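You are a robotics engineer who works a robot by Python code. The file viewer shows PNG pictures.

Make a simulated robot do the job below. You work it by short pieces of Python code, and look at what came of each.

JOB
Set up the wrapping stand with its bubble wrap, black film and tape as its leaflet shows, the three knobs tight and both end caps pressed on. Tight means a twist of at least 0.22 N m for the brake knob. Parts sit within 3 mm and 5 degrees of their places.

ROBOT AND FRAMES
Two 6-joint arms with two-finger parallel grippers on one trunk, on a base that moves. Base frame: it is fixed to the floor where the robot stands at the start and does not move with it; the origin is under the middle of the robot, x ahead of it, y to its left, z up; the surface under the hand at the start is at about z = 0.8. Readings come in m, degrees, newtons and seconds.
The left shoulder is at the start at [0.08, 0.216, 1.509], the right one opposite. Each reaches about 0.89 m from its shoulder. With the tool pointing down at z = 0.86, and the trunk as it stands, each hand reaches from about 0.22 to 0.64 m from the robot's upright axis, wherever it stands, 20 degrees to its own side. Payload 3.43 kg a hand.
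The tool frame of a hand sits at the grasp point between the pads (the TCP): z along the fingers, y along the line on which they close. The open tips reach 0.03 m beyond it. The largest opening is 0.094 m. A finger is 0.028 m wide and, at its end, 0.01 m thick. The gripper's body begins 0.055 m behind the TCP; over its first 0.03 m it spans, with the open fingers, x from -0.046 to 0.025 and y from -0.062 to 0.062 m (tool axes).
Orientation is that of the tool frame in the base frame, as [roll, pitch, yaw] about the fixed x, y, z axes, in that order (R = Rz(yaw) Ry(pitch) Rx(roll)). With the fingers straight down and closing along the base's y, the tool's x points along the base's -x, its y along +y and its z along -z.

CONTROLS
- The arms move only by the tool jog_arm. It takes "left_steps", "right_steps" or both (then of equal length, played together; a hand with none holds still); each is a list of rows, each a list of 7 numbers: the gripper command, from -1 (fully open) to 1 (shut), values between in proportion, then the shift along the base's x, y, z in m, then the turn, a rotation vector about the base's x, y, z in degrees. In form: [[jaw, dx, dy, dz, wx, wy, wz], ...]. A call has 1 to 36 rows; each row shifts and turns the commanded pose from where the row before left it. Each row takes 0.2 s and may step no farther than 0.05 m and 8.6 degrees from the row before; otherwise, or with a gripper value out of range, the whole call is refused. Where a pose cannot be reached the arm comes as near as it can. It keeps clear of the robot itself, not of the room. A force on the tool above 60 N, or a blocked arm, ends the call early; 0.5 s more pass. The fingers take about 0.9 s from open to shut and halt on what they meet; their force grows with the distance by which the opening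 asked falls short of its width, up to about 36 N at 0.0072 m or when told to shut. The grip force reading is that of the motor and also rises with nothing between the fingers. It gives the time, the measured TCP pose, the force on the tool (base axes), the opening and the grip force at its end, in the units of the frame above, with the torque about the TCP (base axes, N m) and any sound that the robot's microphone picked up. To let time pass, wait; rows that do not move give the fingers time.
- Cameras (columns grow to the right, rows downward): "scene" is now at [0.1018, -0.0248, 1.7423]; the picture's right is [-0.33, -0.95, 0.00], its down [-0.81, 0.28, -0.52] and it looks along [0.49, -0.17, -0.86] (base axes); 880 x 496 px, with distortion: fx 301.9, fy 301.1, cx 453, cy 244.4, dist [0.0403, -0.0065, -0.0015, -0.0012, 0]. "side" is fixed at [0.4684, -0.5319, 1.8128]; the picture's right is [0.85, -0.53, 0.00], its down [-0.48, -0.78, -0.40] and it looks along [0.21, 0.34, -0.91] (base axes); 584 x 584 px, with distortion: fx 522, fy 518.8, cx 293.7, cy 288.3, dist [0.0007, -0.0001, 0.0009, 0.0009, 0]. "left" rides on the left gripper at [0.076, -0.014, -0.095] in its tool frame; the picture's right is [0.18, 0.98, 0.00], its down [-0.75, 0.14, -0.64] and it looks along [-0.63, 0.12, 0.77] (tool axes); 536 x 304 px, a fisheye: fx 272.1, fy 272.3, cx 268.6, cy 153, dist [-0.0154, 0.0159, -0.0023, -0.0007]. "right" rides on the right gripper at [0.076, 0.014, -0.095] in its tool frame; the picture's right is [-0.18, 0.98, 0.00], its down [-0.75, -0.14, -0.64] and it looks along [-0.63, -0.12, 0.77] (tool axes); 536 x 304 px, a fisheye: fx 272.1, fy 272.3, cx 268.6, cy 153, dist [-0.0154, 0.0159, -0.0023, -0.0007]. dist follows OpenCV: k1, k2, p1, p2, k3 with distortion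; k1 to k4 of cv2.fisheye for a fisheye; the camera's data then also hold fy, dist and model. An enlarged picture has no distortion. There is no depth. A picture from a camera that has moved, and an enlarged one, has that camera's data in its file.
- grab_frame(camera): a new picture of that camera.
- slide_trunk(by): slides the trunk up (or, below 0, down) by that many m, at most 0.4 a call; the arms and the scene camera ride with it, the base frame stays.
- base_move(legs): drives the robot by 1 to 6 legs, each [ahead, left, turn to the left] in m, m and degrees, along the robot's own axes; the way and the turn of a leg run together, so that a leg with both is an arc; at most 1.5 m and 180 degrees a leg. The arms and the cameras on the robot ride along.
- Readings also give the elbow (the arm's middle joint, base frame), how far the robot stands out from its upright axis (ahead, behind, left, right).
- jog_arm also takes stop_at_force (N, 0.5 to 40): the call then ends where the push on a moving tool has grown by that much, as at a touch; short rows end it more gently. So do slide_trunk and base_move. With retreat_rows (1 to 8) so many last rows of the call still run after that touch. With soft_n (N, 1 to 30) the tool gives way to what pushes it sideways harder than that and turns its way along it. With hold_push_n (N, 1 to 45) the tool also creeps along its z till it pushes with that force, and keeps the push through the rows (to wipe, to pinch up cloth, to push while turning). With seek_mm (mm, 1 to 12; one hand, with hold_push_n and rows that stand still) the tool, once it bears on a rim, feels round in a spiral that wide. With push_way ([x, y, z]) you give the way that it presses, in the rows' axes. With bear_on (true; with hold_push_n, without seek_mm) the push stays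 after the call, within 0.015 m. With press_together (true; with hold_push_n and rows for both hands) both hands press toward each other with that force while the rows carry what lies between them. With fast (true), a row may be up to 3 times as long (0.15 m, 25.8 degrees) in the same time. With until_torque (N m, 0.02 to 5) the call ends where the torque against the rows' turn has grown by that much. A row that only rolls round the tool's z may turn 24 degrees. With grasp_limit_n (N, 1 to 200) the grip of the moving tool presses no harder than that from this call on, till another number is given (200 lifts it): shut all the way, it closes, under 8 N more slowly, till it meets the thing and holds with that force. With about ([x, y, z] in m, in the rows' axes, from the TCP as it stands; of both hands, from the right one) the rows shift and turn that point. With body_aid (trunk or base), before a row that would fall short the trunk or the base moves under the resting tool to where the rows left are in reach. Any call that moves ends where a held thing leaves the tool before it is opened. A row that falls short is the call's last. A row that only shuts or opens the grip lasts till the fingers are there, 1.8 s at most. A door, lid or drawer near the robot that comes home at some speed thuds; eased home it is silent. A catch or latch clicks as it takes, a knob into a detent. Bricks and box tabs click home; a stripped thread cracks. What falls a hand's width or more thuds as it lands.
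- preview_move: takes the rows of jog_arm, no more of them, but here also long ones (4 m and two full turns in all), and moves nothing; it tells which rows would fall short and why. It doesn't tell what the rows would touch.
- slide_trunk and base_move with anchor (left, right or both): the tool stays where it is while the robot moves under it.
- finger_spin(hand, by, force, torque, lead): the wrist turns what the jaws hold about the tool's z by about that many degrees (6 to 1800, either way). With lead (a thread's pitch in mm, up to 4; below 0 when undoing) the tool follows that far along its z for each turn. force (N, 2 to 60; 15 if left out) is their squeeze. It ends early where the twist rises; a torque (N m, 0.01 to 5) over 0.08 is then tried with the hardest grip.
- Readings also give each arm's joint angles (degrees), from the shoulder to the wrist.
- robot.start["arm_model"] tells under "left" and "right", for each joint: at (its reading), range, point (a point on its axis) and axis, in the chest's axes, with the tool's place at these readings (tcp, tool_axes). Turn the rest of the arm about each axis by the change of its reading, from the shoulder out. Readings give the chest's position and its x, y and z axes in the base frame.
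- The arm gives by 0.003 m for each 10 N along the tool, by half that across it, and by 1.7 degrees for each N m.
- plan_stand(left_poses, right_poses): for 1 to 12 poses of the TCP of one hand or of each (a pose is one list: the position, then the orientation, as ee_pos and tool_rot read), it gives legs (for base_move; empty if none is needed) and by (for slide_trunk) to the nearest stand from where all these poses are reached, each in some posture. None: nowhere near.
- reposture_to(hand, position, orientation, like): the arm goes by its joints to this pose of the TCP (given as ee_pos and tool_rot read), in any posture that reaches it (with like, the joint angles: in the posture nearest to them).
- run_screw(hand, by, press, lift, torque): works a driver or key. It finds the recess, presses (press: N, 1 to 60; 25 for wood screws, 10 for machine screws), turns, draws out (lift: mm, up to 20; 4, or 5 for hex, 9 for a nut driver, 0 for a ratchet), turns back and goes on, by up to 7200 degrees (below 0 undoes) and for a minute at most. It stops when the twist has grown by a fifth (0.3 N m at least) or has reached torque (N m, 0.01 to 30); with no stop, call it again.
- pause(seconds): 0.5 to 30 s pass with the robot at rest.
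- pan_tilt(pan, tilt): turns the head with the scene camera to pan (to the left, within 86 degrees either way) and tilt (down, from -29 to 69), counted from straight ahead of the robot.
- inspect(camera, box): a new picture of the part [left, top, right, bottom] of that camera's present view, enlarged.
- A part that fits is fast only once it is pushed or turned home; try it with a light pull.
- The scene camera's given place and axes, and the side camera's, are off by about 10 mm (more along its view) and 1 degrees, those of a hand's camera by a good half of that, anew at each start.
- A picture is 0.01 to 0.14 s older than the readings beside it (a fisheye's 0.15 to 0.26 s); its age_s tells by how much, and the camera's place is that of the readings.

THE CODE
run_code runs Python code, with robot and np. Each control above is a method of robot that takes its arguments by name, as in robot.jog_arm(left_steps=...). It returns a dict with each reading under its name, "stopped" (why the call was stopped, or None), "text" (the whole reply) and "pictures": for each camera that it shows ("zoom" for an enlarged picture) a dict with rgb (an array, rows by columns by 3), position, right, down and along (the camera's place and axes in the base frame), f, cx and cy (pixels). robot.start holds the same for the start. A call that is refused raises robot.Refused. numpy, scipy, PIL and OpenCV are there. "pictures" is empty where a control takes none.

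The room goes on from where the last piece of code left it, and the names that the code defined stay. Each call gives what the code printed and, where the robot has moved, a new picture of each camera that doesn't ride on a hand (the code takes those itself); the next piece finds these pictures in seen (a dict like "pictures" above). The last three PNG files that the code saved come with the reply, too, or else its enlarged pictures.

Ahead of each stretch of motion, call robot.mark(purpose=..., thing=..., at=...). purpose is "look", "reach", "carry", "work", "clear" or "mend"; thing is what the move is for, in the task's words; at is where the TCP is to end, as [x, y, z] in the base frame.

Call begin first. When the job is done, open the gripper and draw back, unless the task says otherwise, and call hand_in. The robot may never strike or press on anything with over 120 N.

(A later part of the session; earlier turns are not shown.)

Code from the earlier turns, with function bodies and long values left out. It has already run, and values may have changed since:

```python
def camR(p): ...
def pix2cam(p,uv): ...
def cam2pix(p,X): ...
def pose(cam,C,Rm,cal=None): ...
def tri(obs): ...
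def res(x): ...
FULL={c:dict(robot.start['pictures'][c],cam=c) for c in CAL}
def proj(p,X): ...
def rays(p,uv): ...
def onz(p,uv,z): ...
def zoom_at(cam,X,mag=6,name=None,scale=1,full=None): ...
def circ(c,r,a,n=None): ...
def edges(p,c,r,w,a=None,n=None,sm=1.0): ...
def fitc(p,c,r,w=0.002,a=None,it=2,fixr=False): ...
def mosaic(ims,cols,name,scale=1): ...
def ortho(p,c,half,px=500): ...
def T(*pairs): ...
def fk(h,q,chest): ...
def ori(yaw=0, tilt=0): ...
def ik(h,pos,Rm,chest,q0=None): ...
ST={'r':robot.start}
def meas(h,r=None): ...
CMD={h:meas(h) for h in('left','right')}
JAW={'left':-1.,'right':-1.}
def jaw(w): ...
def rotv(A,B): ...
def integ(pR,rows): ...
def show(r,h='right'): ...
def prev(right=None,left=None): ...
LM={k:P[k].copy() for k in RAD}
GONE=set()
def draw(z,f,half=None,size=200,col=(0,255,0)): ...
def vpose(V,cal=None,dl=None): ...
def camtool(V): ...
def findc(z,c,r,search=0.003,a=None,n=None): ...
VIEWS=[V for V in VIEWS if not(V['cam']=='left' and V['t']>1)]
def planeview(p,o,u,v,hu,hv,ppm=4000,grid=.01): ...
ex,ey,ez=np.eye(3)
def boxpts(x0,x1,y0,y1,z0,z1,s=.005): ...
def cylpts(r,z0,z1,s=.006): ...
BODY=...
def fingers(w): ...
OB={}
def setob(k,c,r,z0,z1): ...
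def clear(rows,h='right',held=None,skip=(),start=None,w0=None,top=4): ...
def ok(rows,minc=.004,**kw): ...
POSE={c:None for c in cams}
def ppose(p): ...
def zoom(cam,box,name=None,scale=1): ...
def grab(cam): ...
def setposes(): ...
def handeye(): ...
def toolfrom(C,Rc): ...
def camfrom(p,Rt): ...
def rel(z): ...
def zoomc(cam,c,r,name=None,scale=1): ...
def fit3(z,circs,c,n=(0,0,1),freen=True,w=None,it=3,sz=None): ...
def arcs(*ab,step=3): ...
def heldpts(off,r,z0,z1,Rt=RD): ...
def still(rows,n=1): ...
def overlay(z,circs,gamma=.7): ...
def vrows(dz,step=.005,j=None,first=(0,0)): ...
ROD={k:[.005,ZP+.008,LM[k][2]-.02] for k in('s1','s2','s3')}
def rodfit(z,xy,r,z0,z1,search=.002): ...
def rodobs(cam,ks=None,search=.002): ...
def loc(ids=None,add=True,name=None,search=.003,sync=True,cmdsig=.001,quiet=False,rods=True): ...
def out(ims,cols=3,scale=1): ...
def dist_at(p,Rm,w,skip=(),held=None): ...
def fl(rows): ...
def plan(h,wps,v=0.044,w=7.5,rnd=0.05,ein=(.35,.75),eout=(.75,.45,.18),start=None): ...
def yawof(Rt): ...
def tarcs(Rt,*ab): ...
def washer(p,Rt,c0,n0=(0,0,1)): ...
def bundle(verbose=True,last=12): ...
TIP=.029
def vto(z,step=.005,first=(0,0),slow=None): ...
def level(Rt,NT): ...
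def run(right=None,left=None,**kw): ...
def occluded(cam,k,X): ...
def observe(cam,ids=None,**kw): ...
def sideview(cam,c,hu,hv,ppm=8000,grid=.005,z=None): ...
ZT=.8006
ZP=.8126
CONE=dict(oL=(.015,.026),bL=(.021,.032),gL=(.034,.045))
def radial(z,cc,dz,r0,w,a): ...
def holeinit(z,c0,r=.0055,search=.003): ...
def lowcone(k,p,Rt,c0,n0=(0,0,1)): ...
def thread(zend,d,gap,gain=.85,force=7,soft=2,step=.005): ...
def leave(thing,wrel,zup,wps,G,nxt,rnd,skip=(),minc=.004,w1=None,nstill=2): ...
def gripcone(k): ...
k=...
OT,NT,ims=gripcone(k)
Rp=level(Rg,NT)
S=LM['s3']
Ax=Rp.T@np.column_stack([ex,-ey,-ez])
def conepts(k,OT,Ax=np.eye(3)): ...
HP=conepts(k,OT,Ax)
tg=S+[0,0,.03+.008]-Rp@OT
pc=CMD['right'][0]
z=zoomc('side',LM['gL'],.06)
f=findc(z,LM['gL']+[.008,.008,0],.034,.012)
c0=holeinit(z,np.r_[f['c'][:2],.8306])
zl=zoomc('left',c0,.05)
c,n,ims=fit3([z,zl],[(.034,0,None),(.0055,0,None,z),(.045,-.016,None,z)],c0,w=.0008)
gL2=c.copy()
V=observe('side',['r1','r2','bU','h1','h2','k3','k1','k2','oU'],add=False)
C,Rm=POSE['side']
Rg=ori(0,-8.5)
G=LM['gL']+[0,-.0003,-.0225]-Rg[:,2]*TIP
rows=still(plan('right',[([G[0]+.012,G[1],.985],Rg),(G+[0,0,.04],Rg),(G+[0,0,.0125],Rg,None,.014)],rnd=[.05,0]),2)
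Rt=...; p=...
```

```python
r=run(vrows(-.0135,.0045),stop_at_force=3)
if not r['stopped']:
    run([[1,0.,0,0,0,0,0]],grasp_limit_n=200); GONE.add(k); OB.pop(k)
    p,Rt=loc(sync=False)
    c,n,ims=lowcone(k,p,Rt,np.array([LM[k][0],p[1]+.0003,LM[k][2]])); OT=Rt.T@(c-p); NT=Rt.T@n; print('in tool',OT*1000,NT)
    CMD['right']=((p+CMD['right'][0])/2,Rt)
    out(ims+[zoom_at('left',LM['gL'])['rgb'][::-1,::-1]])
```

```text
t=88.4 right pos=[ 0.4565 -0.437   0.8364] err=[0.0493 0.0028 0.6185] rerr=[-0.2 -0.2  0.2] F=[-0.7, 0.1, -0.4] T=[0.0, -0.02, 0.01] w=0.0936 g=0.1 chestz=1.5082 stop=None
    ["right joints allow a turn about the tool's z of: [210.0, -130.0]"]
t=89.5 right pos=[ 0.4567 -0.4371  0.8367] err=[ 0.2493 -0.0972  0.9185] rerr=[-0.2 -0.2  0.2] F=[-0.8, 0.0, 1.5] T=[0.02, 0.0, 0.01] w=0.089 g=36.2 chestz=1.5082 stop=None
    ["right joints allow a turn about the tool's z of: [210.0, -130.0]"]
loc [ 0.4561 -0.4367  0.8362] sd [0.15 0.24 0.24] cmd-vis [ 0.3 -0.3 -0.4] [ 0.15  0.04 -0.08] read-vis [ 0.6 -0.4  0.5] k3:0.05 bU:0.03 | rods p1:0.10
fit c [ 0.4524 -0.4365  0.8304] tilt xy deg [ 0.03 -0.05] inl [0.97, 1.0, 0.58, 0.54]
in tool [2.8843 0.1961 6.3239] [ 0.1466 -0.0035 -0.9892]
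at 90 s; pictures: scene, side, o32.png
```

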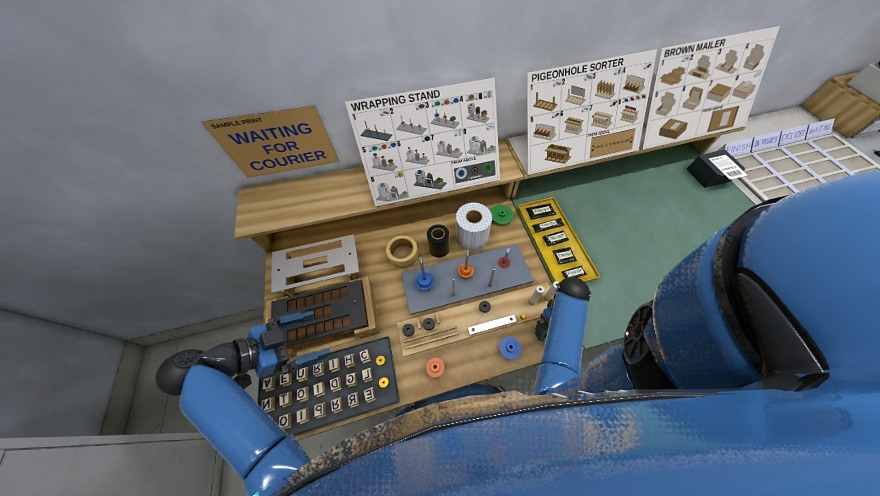

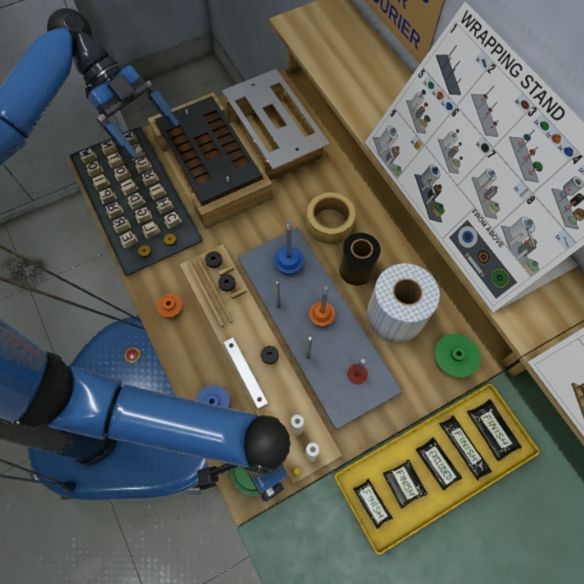

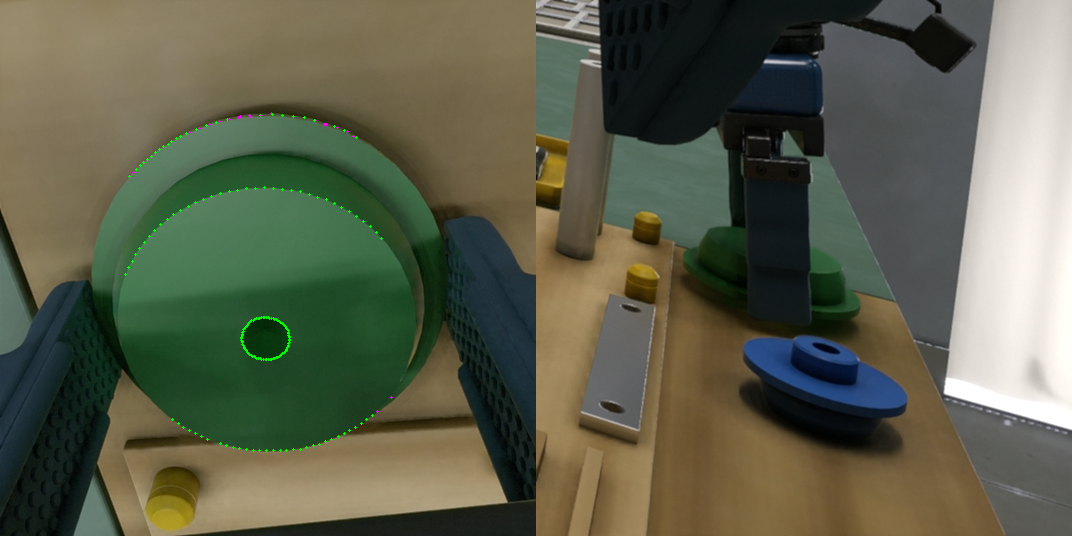

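```python
Rp=level(Rg,NT); print(rotv(Rg,Rp)); S=LM['s3']
Ax=Rp.T@np.column_stack([ex,-ey,-ez]); HP=conepts(k,OT,Ax)
tg=S+[0,0,.03+.008]-Rp@OT; pc=CMD['right'][0]
rows=still(plan('right',[([pc[0]+.012,pc[1],.982],None),(tg+[0,0,.022],Rp),(tg,Rp,None,.012)],v=.035,rnd=[.045,.022],ein=(.2,.5,.8)),2)
if ok(rows,held=HP,minc=.005):
    robot.mark(purpose='carry',thing='green lower cone',at=(S+[0,0,-.052]).tolist())
    r=run(rows)
    p,Rt=loc(sync=False)
    c,n,ims=lowcone(k,p,Rt,p+Rt@OT); d=S-(c-n*.03); print('offset tool',Rt.T@(c-p)*1000,'bottom to spindle',d*1000)
out(ims+[FULL['right']['rgb'],zoom_at('left',S+[0,0,.02])['rgb'][::-1,::-1]])
```

```text
[-0.2006 -0.0705 -0.    ]
18 rows; clearance mm: [('s3', 11, 16), ('c2', 21, 1), ('r2', 26, 0), ('r1', 27, 8)]
preview: every row is in reach
t=93.2 right pos=[ 0.7172 -0.3887  0.9546] err=[1.1936 0.5594 0.67  ] rerr=[ 0.  -0.1  0.2] F=[0.6, 0.5, -1.3] T=[0.0, 0.0, 0.02] w=0.089 g=36.2 chestz=1.5082 stop=None
    ["right joints allow a turn about the tool's z of: [180.0, -150.0]"]
loc [ 0.7166 -0.3888  0.9543] sd [0.25 0.44 0.35] cmd-vis [-0.6 -0.4 -0.4] [-0.01 -0.01 -0.09] read-vis [0.6 0.1 0.3] s2:0.01 film:0.09 | rods s2:-0.02 s2:0.00 s2:0.02
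fit c [ 0.7128 -0.3887  0.9485] tilt xy deg [ 0.13 -0.05] inl [0.99, 1.0, 0.29, 1.0]
offset tool [2.8804 0.209  6.2724] bottom to spindle [-0.5159 -0.4432 -8.4469]
at 93 s; pictures: scene, side, o33.png
```

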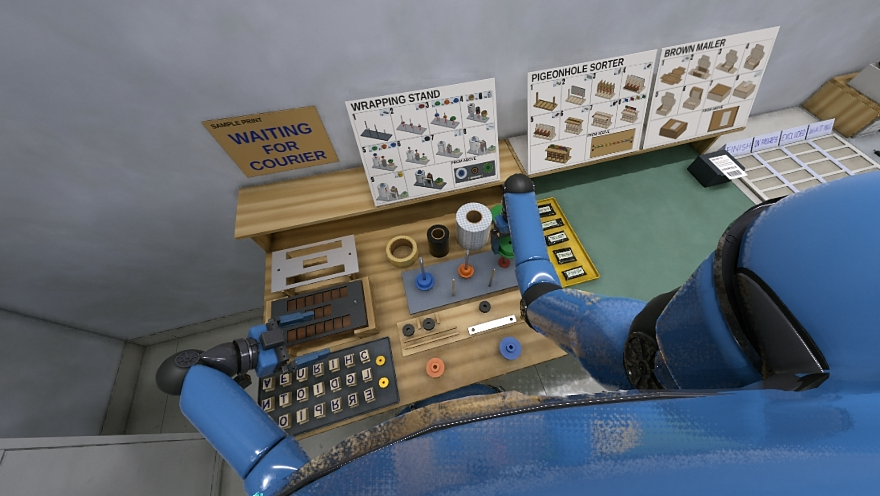

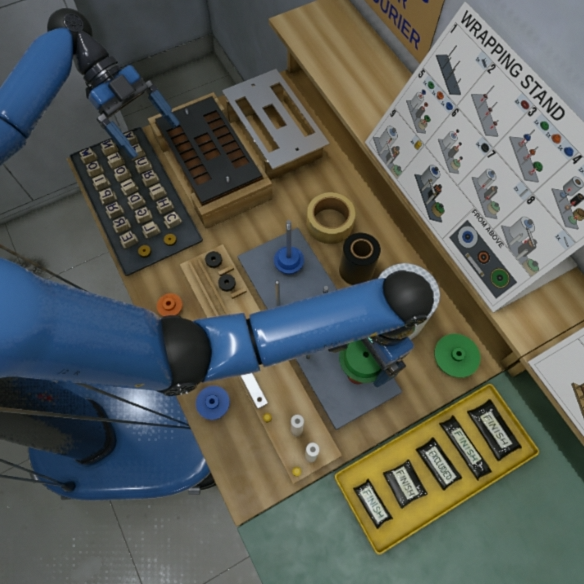

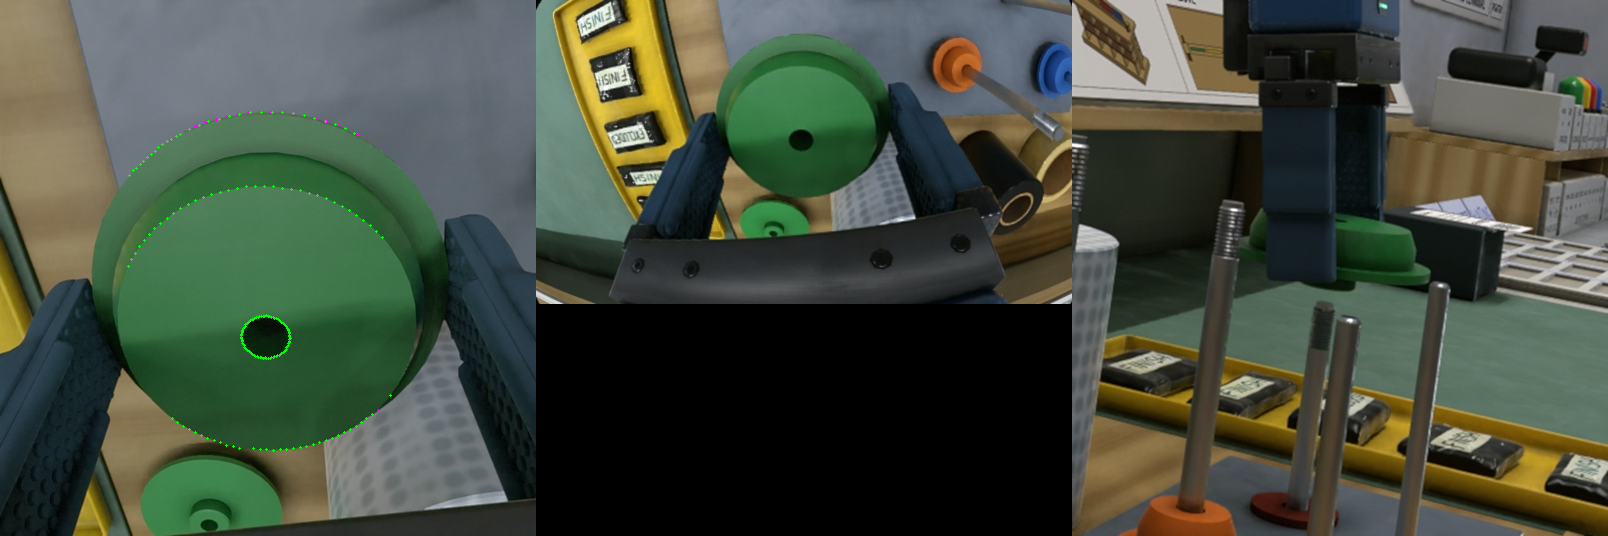

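```python
print(dist_at(np.array([p[0],p[1],.855]),Rt,.094,skip=('s3',)))
r=thread(.8553,d,.0084,gain=.55)
p,Rt=loc(sync=False,cmdsig=None); print('cone - spindle',(p+Rt@OT-S)*1000)
out([zoom('right',[160,0,380,220])['rgb'],zoom_at('left',[*S[:2],.86])['rgb'][::-1,::-1]])
```

```text
[('plate', np.float64(10.5)), ('bub', np.float64(28.0)), ('st2', np.float64(48.1))]
t=95.7 right pos=[ 0.7169 -0.389   0.9259] err=[ 0.6031  0.0924 70.6   ] rerr=[0.  0.2 0. ] F=[-1.9, 0.6, 2.2] T=[0.0, 0.07, 0.01] w=0.089 g=35.6 chestz=1.5083 stop=stopped in row 11 (right hand): the force on the tool changed by as much as was asked; the commanded pose now lies on the row's line, as far along as the tool got
    ["right joints allow a turn about the tool's z of: [180.0, -150.0]", "stopped in row 11 (right hand): the force on the tool changed by as much as was asked; the commanded pose now lies on the row's line, as far along as the tool got"]
loc [ 0.7162 -0.3885  0.9255] sd [0.35 0.56 0.44] cmd-vis [0.2 0.2 0.4] [-0.03 -0.06  0.  ] read-vis [ 0.7 -0.5  0.4] film:0.08 | rods s2:-0.10 s2:0.10
cone - spindle [0.217  0.7284 9.6285]
at 96 s; pictures: scene, side, o34.png
```

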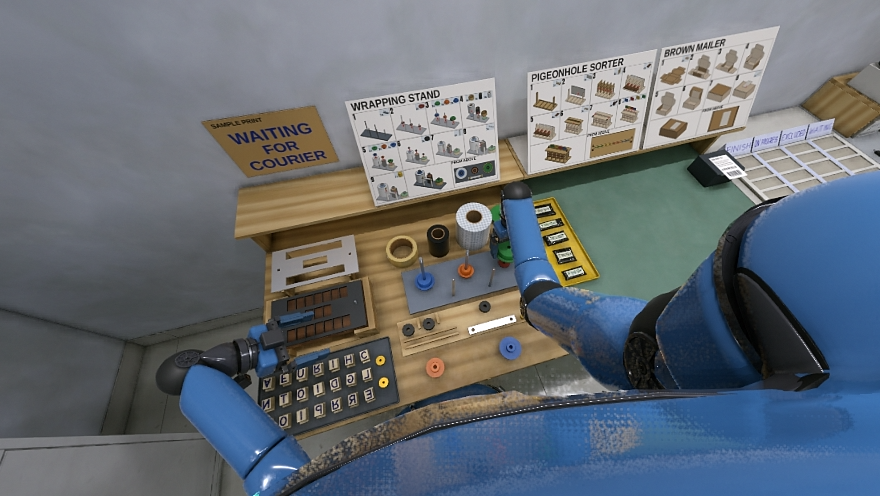

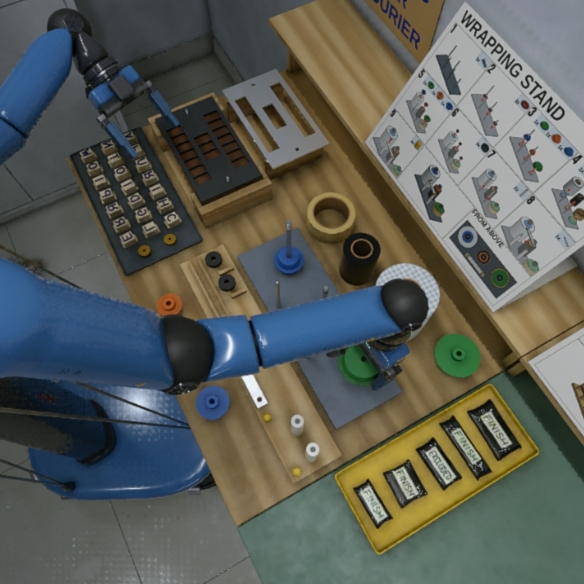

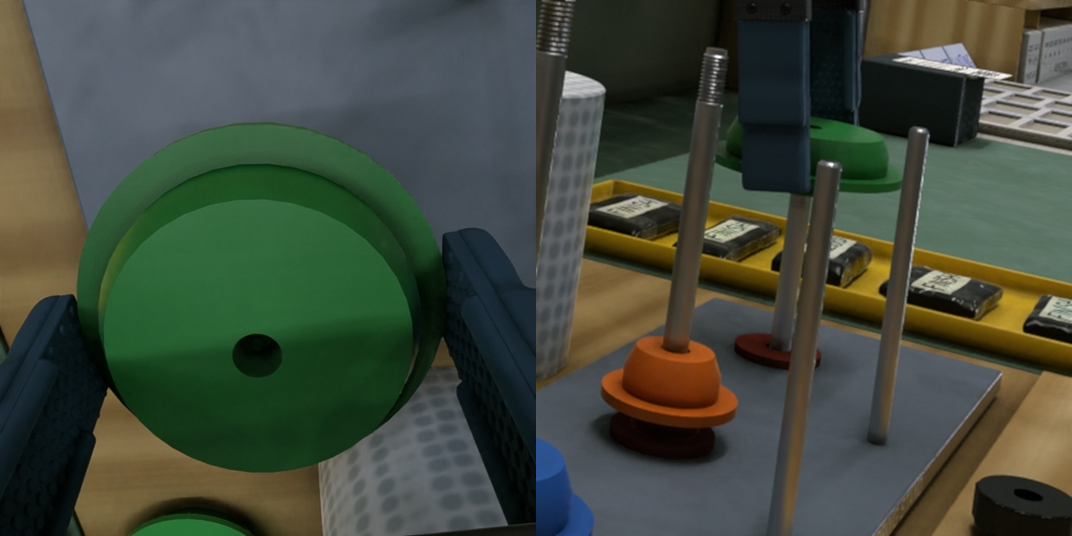

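```python
grab('side');grab('left');grab('scene')
c0=p+Rt@OT; zs=zoomc('side',c0,.05); zl=zoomc('left',c0,.05); zr=zoomc('right',c0-[0,0,.008],.051)
c,n,ims=fit3([zs,zl,zr],[(.034,0,None,zs),(.0055,0,None,zs),(.034,0,arcs((0,70),(130,200)),zl),(.034,0,arcs((-55,55),(125,235)),zr),(.0055,0,None,zr)],c0,w=.001)
print((c-S)*1000,(c-n*.03-S)*1000)
c_,n_,_=fit3(zs,[(.034,0,None),(.0055,0,None)],c0,w=.001,freen=False,sz=.0002); print('side only',(c_-S)*1000)
out(ims)
```

```text
fit c [ 0.7127 -0.3884  0.9195] tilt xy deg [0.47 0.12] inl [0.68, 0.99, 0.75, 0.78, 0.98]
[0.5214 0.7107 9.4051] [  0.2732   0.6485 -20.5938]
fit c [ 0.7129 -0.3883  0.9197] tilt xy deg [0. 0.] inl [0.64, 1.0]
side only [0.6438 0.7512 9.6272]
at 96 s; pictures: o35.png
```

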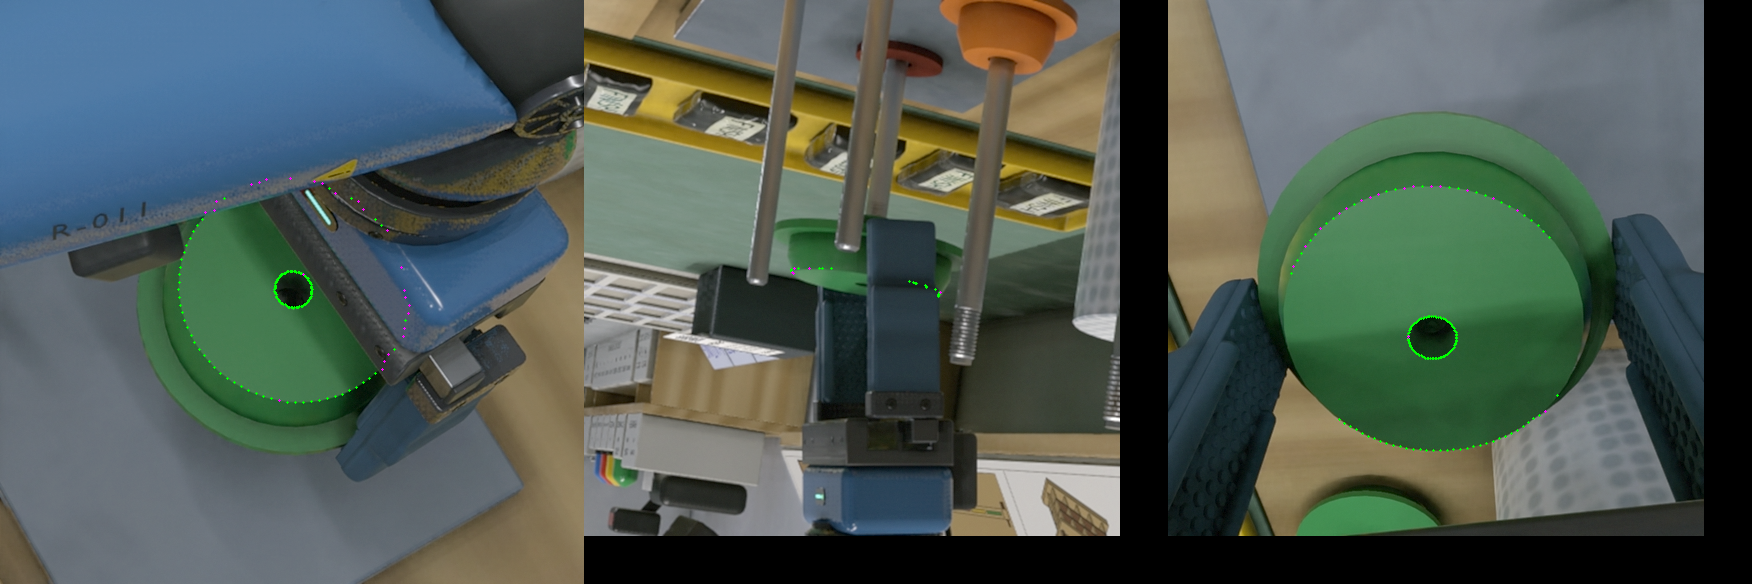

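```python
CMD['right']=(p.copy(),CMD['right'][1]); Rk=CMD['right'][1]
rows=fl([[1,-.0004,-.0006,.0003,0,0,0],[1,0,0,-.002,0,0,0],[1,0,0,-.003,0,0,0]]); rows+=vrows(.8553-(p[2]-.0047)); rows=still(rows); want=integ(CMD['right'],rows)[-1][0]
r=run(rows,stop_at_force=8,soft_n=1.5)
if not r['stopped']: CMD['right']=(want,Rk)
p,Rt=loc(sync=False,cmdsig=None); print('cone - spindle',(p+Rt@OT-S)*1000)
out([zoom('right',[160,0,380,220])['rgb'],zoom_at('left',[*S[:2],.86])['rgb'][::-1,::-1]])
```

```text
t=99.5 right pos=[ 0.7172 -0.3888  0.8555] err=[1.3528 0.3322 0.2   ] rerr=[0. 0. 0.] F=[-3.6, 1.0, -0.3] T=[0.02, 0.05, 0.02] w=0.089 g=35.7 chestz=1.5077 stop=None
    ["right joints allow a turn about the tool's z of: [180.0, -150.0]"]
loc [ 0.717  -0.3895  0.8552] sd [0.82 0.25 0.87] cmd-vis [-1.1  0.4  0.1] [-0.07 -0.06  0.05] read-vis [0.2 0.7 0.3]  | rods s3:-0.02 s3:-0.00
cone - spindle [  0.9472  -0.2347 -60.7571]
at 100 s; pictures: scene, side, o36.png
```

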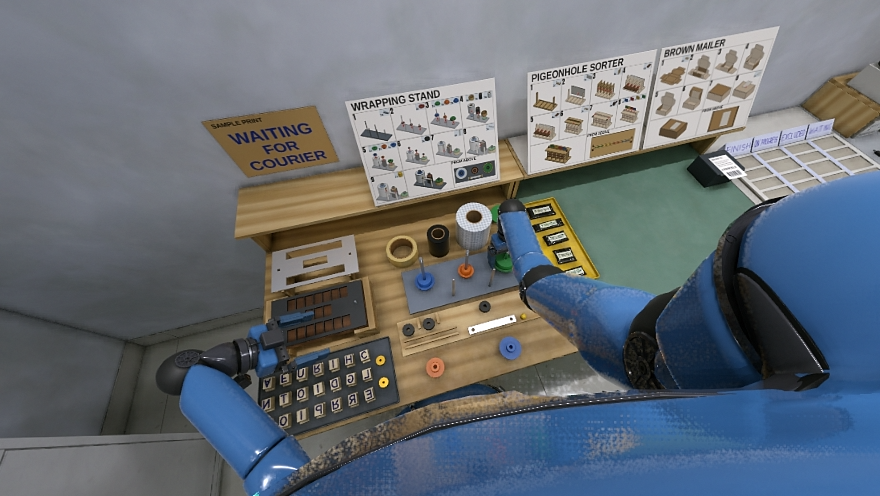

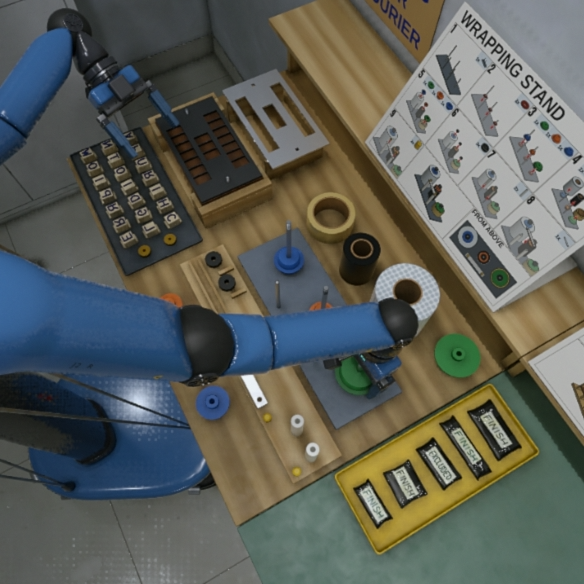

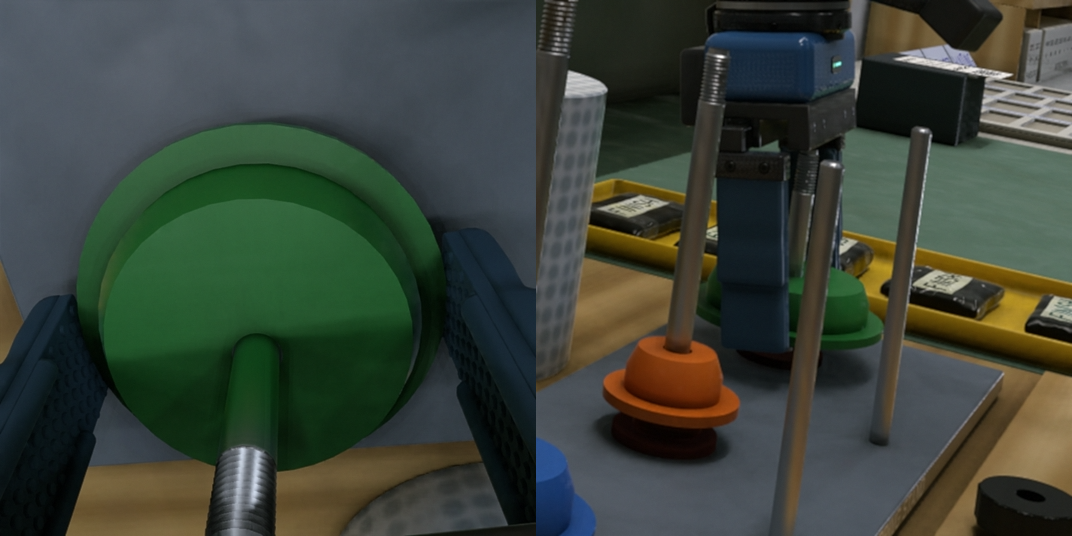

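```python
grab('scene');grab('side')
za=zoomc('scene',[.66,.15,.88],.12); zb=zoomc('side',[.66,.15,.88],.12); zl=zoom('left',[230,0,430,100])
out([za['rgb'],zb['rgb'],zl['rgb']])
pl,Rl=meas('left'); X=np.vstack([BODY*[1,-1,1],fingers(.094)])@Rl.T+pl; print('left hand lowest',X[X[:,2].argsort()[:3]])
u=np.array([.95,.31,0]); u/=np.linalg.norm(u); Rg=ori(-72)
Gt=LM['tape']-u*.0437+[0,0,TIP-.025]; print(Gt,dist_at(Gt,Rg,.04,skip=('tape',)))
print(ik('right',Gt+[0,0,.085],Rg,np.array([.2137,-.0402,1.5083])))
```

```text
left hand lowest [[0.6562 0.1937 0.9909]
 [0.6525 0.1928 0.9909]
 [0.6487 0.1918 0.9909]]
[ 0.8211 -0.0836  0.8524] [('plate', np.float64(9.8)), ('st1', np.float64(28.1)), ('film', np.float64(32.9))]
(array([-18.0596,  38.0587,   0.    ,  39.6757,   0.0125, -77.7404,  90.0595]), np.float64(2.4699892208360273e-13))
at 100 s; pictures: none, as the robot has not moved
```

View /workdir/runs/start0/o37.png

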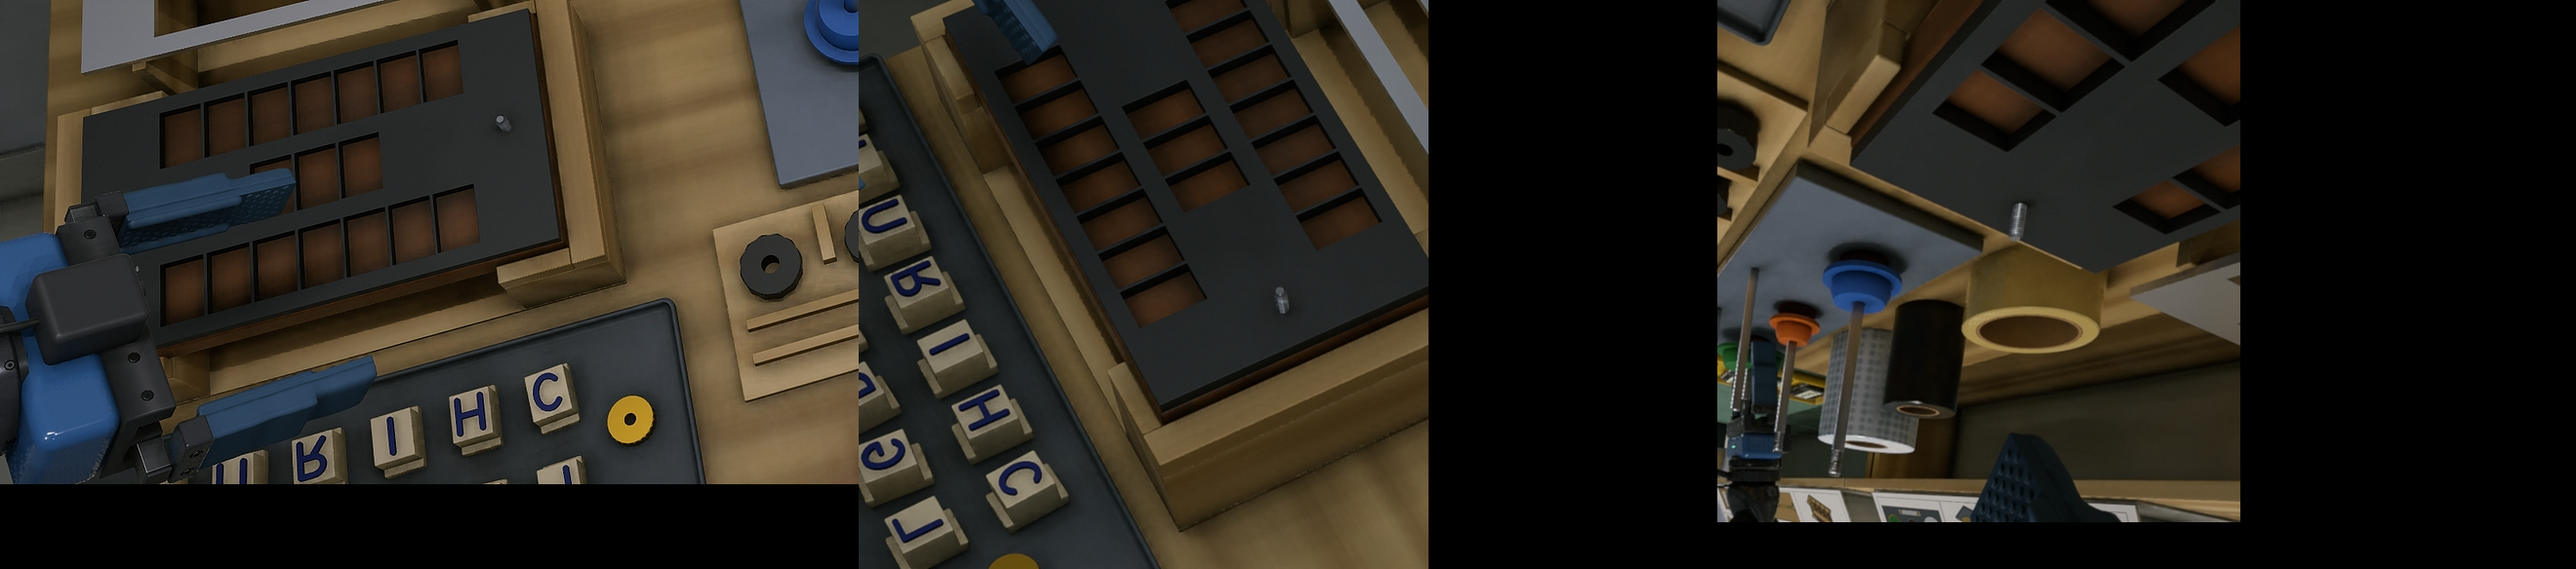

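```python
def T2(*pairs):
    A=np.zeros((3,3));b=np.zeros(3)
    for q,uv in pairs:
        C,d=rays(q,uv); M=np.eye(3)-np.outer(d[0],d[0]); A+=M;b+=M@C
    return np.linalg.solve(A,b)
jt=T2((za,(573,244)),(zb,(310.7,414))); print('jig top',jt,'pin',T2((za,(512,124)),(zb,(432.6,299))))
setob('st3',LM['s3'],.045,ZP,.8306); setob('st3',LM['s3'],.0376,ZP,.8466); ROD['s3'][1]=.852
CMD['right']=(np.array([.7165,-.3892,.8553]),CMD['right'][1])
H=Gt+[0,0,.085]; j=jaw(.040)
if jt[2]<.885 and leave('green lower cone',.094,1.0,[([.79,-.27,1.015],ori(-35),j),([H[0],H[1],1.0],Rg),(H,Rg)],Gt,'tape',[.04,.05,.04],skip=('st3',),nstill=1):
    p,Rt=loc(sync=False); print('to go',(H-p)*1000)
    out([FULL['right']['rgb'],zoom_at('left',[*LM['s3'][:2],.86])['rgb'][::-1,::-1]])
```

```text
jig top [0.6333 0.0863 0.8733] pin [0.7073 0.1037 0.8849]
18 rows; clearance mm: [('s3', 6, 0), ('plate', 16, 0), ('bub', 29, 0), ('s1', 39, 17)]
preview: every row is in reach
t=100.5 right pos=[ 0.7178 -0.3906  0.8559] err=[ 1.3 -1.4  0.6] rerr=[-0.  -0.1 -0. ] F=[0.2, -0.2, -0.5] T=[0.03, 0.0, 0.0] w=0.0941 g=0.0 chestz=1.5089 stop=None
    ["right joints allow a turn about the tool's z of: [180.0, -150.0]"]
t=104.2 right pos=[ 0.822  -0.0848  0.936 ] err=[ 0.91   -1.2077 -1.3683] rerr=[-0.4 -0.1  0. ] F=[0.9, 0.2, -0.3] T=[0.01, -0.01, -0.04] w=0.0405 g=0.0 chestz=1.5089 stop=None
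    ["right joints allow a turn about the tool's z of: [80.0, -260.0]"]
loc [ 0.8207 -0.0839  0.9375] sd [0.13 0.16 0.27] cmd-vis [ 0.3  0.3 -0.1] [0.2  0.11 0.01] read-vis [ 1.3 -0.9 -1.5] k2:0.05 bU:0.07 h1:0.07 tape:0.37 | rods s1:-0.07 s1:-0.01 s1:-0.03 s1:-0.04 p2:0.01 p2:-0.15
to go [ 0.3491  0.3301 -0.0937]
at 104 s; pictures: scene, side, o38.png
```

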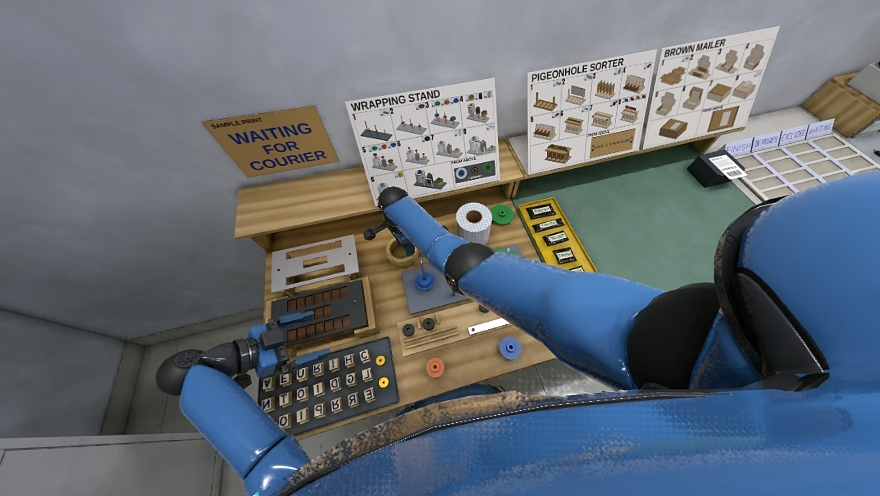

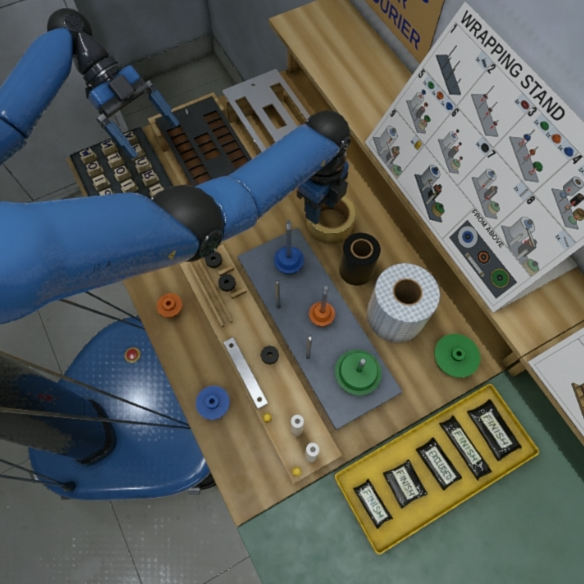

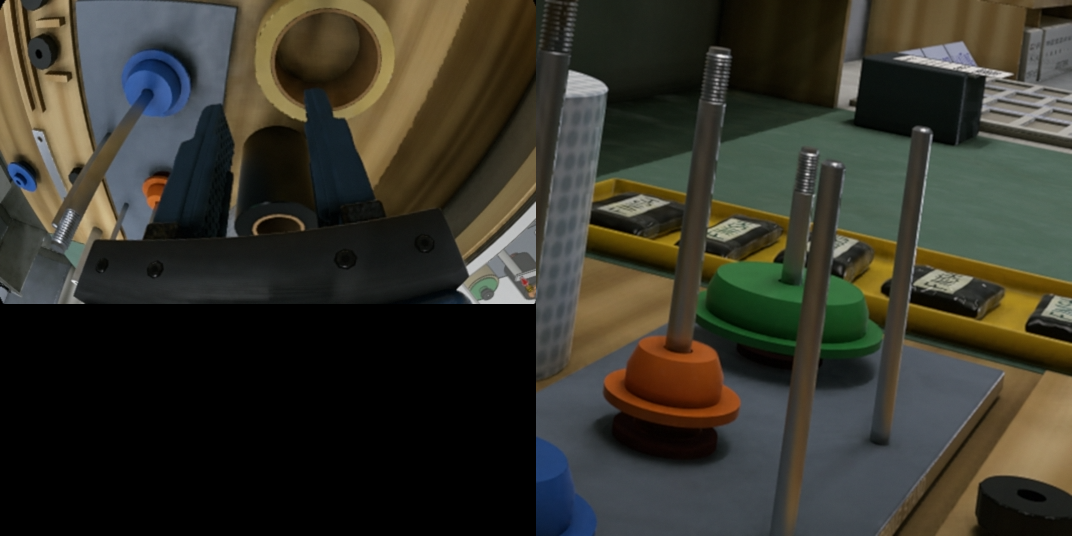

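```python
POSE0={c:POSE[c] for c in('left','scene')}; TR=[0.]
def slide(by,**kw):
    z0=ST['r']['chest position'][2]; r=robot.slide_trunk(by=by,**kw); ST['r']=r; POSE['right']=None
    dz=by if r['stopped'] is None else r['chest position'][2]-z0; TR[0]+=dz
    CMD['right']=(CMD['right'][0]+[0,0,dz],CMD['right'][1])
    for c in POSE0: POSE[c]=(POSE0[c][0]+[0,0,TR[0]],POSE0[c][1])
    show(r); print('trunk',r['trunk travel left (down, up)'],'left z',r['left_ee_pos'][2],r['left_ft_force']); return r
robot.mark(purpose='reach',thing='tape',at=Gt.tolist())
r=slide(-.085)
if not r['stopped']:
    run([[1,0.,0,0,0,0,0]],grasp_limit_n=200); GONE.add('tape'); OB.pop('tape')
    p,Rt=loc(sync=False,add=False)
    z=zoomc('right',LM['tape'],.056)
    c,n,ims=fit3(z,[(.038,0,arcs((-110,130))),(.052,0,arcs((-110,130)))],LM['tape'],w=.0015); OT=Rt.T@(c-p); NT=Rt.T@n; print('in tool',OT*1000,NT)
    out(ims+[FULL['right']['rgb']])
```

```text
t=105.8 right pos=[ 0.8216 -0.0848  0.8519] err=[ 0.51   -1.2077 -0.4683] rerr=[-0.3 -0.1  0.1] F=[-0.8, -0.5, 0.1] T=[0.01, 0.02, -0.01] w=0.0405 g=0.1 chestz=1.4236 stop=None
trunk [-0.755, 0.085] left z 0.9369 [0.1, 0.4, -0.3]
t=107.0 right pos=[ 0.8215 -0.0847  0.8519] err=[ 0.41   -1.1077 -0.4683] rerr=[-0.3 -0.1  0.1] F=[-0.1, -0.3, 0.7] T=[0.18, -0.01, 0.07] w=0.016 g=36.2 chestz=1.4236 stop=None
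    ["right joints allow a turn about the tool's z of: [80.0, -260.0]"]
loc [ 0.8208 -0.0838  0.8517] sd [0.44 0.55 0.73] cmd-vis [0.3 0.2 0.6] [ 0.13  0.08 -0.04] read-vis [ 0.7 -0.9  0.2]  | rods s1:-0.01 s1:-0.01
fit c [ 0.8637 -0.07    0.8478] tilt xy deg [0.37 0.34] inl [0.92, 0.75]
in tool [-0.1753 45.1194  3.9916] [ 0.0011  0.0086 -1.    ]
at 107 s; pictures: scene, side, o39.png
```

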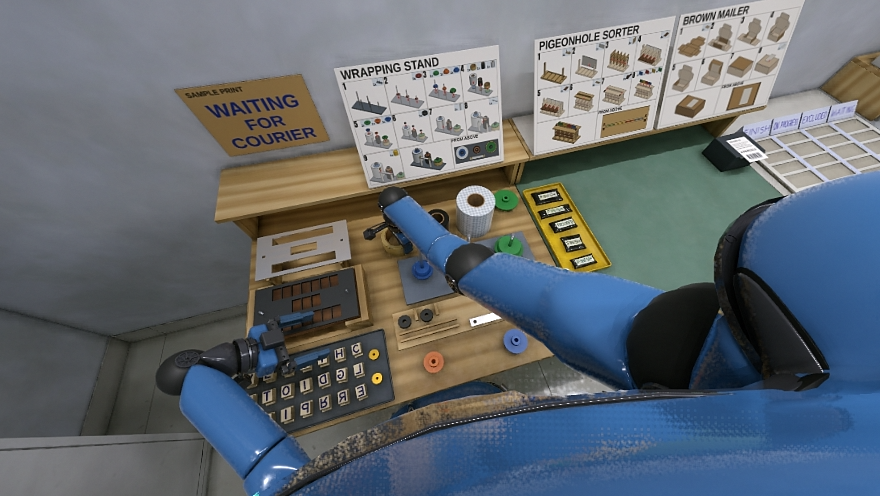

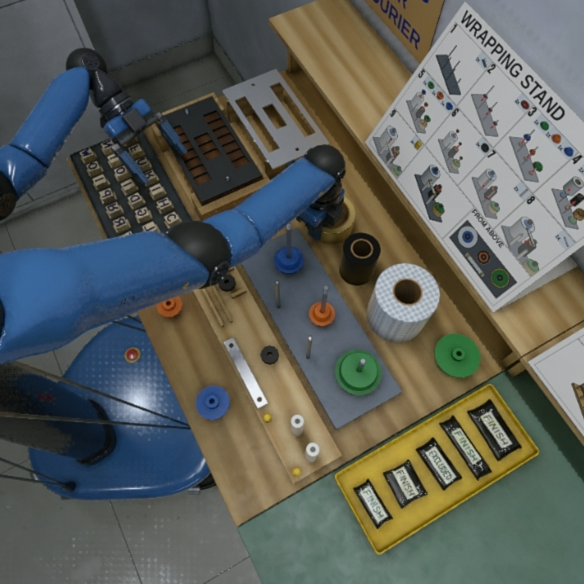

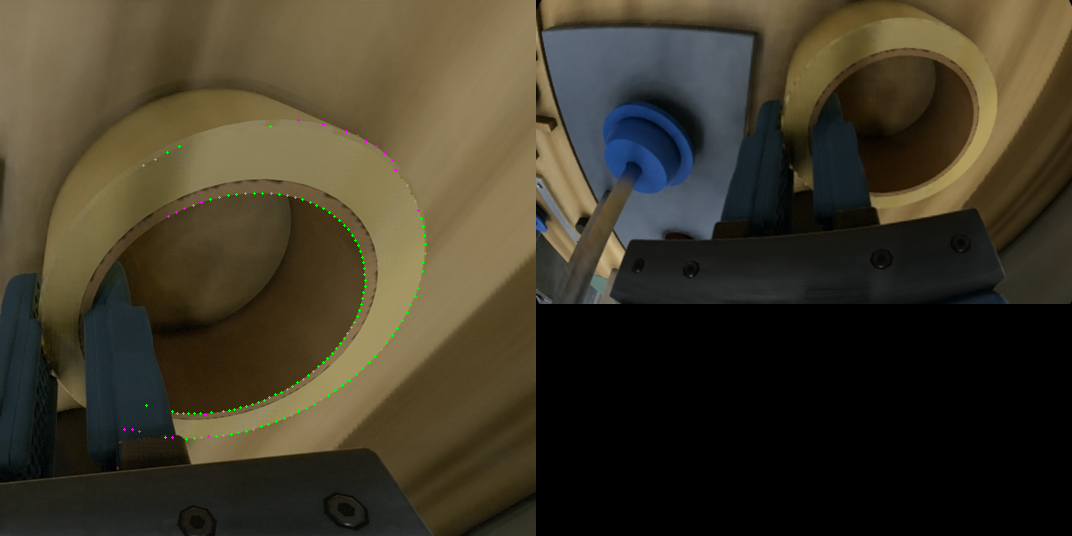

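```python
S=LM['s3']; Rp=level(Rg,NT)
robot.mark(purpose='carry',thing='tape',at=(np.array([S[0],S[1],.8786])-Rp@OT).tolist())
r=slide(.085)
p,Rt=loc(sync=False,add=False)
z=zoomc('right',p+Rt@OT,.056)
c,n,ims=fit3(z,[(.038,0,arcs((-110,100))),(.052,0,arcs((-110,30)))],p+Rt@OT,w=.0015); OT=Rt.T@(c-p); NT=Rt.T@n; print('in tool',OT*1000,NT)
Rp=level(Rg,NT); print(rotv(Rg,Rp))
HP=np.vstack([cylpts(.052,0,.048),cylpts(.038,0,.048)])+OT
tg=np.array([S[0],S[1],.8466+.007+.048])-Rp@OT; pc=CMD['right'][0]
rows=still(plan('right',[([pc[0]-.005,pc[1]-.02,1.03],None),([.745,-.29,1.035],Rp),([tg[0],tg[1],1.0],Rp),(tg+[0,0,.025],Rp),(tg,Rp,None,.014)],v=.04,rnd=[.05,.05,.03,0]),2)
if ok(rows,held=HP,minc=.005):
    r=run(rows)
    p,Rt=loc(sync=False,add=False)
    z=zoomc('right',p+Rt@OT,.056)
    c,n,ims=fit3(z,[(.038,0,arcs((-110,100))),(.052,0,arcs((-110,30)))],p+Rt@OT,w=.0015); d=S-(c-n*.048); print('offset tool',Rt.T@(c-p)*1000,'bottom to spindle',d*1000)
out(ims+[FULL['right']['rgb'],zoom_at('left',[*S[:2],.87])['rgb'][::-1,::-1]])
```

```text
t=108.6 right pos=[ 0.8219 -0.0851  0.9372] err=[ 0.81   -1.5077 -0.1683] rerr=[-0.3  0.   0.1] F=[-0.6, 0.1, -2.1] T=[-0.06, 0.06, 0.0] w=0.016 g=36.0 chestz=1.5083 stop=None
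trunk [-0.84, 0.0] left z 1.0207 [0.5, -0.3, 0.1]
loc [ 0.82   -0.0846  0.9361] sd [0.12 0.16 0.3 ] cmd-vis [1.1 1.  1.2] [ 0.22 -0.02  0.04] read-vis [ 1.9 -0.5  1.1] k2:0.07 bU:0.09 h1:0.15 | rods s1:-0.10 s1:-0.01 s1:-0.01 s1:-0.04 s2:0.02 s2:-0.02 p2:-0.03 p2:-0.13
fit c [ 0.8628 -0.0708  0.9324] tilt xy deg [0.54 0.19] inl [0.96, 0.84]
in tool [-0.113  44.9885  3.7002] [-0.0033  0.0086 -1.    ]
[-0.0296 -0.5275  0.    ]
19 rows; clearance mm: [('st3', 7, 17), ('s3', 15, 15), ('s2', 19, 8), ('film', 35, 1)]
preview: every row is in reach
t=112.5 right pos=[ 0.6694 -0.4037  0.905 ] err=[ 0.0276 -0.8234  0.0871] rerr=[-0.1 -0.1  0.1] F=[1.2, -0.1, -1.8] T=[-0.01, 0.07, 0.01] w=0.0157 g=35.8 chestz=1.5083 stop=None
    ["right joints allow a turn about the tool's z of: [120.0, -220.0]"]
loc [ 0.6692 -0.4038  0.9037] sd [0.07 0.06 0.07] cmd-vis [0.2 1.  1.3] [ 0.11  0.16 -0.02] read-vis [0.2 0.1 1.3] gU:0.09 r1:0.07 r2:0.08 s3:0.05 | rods s3:0.04
fit c [ 0.7122 -0.3901  0.9002] tilt xy deg [-0.18  0.17] inl [0.99, 0.9]
offset tool [-0.2509 45.1508  3.9116] bottom to spindle [-0.1741  1.1707 57.871 ]
at 113 s; pictures: scene, side, o40.png
```

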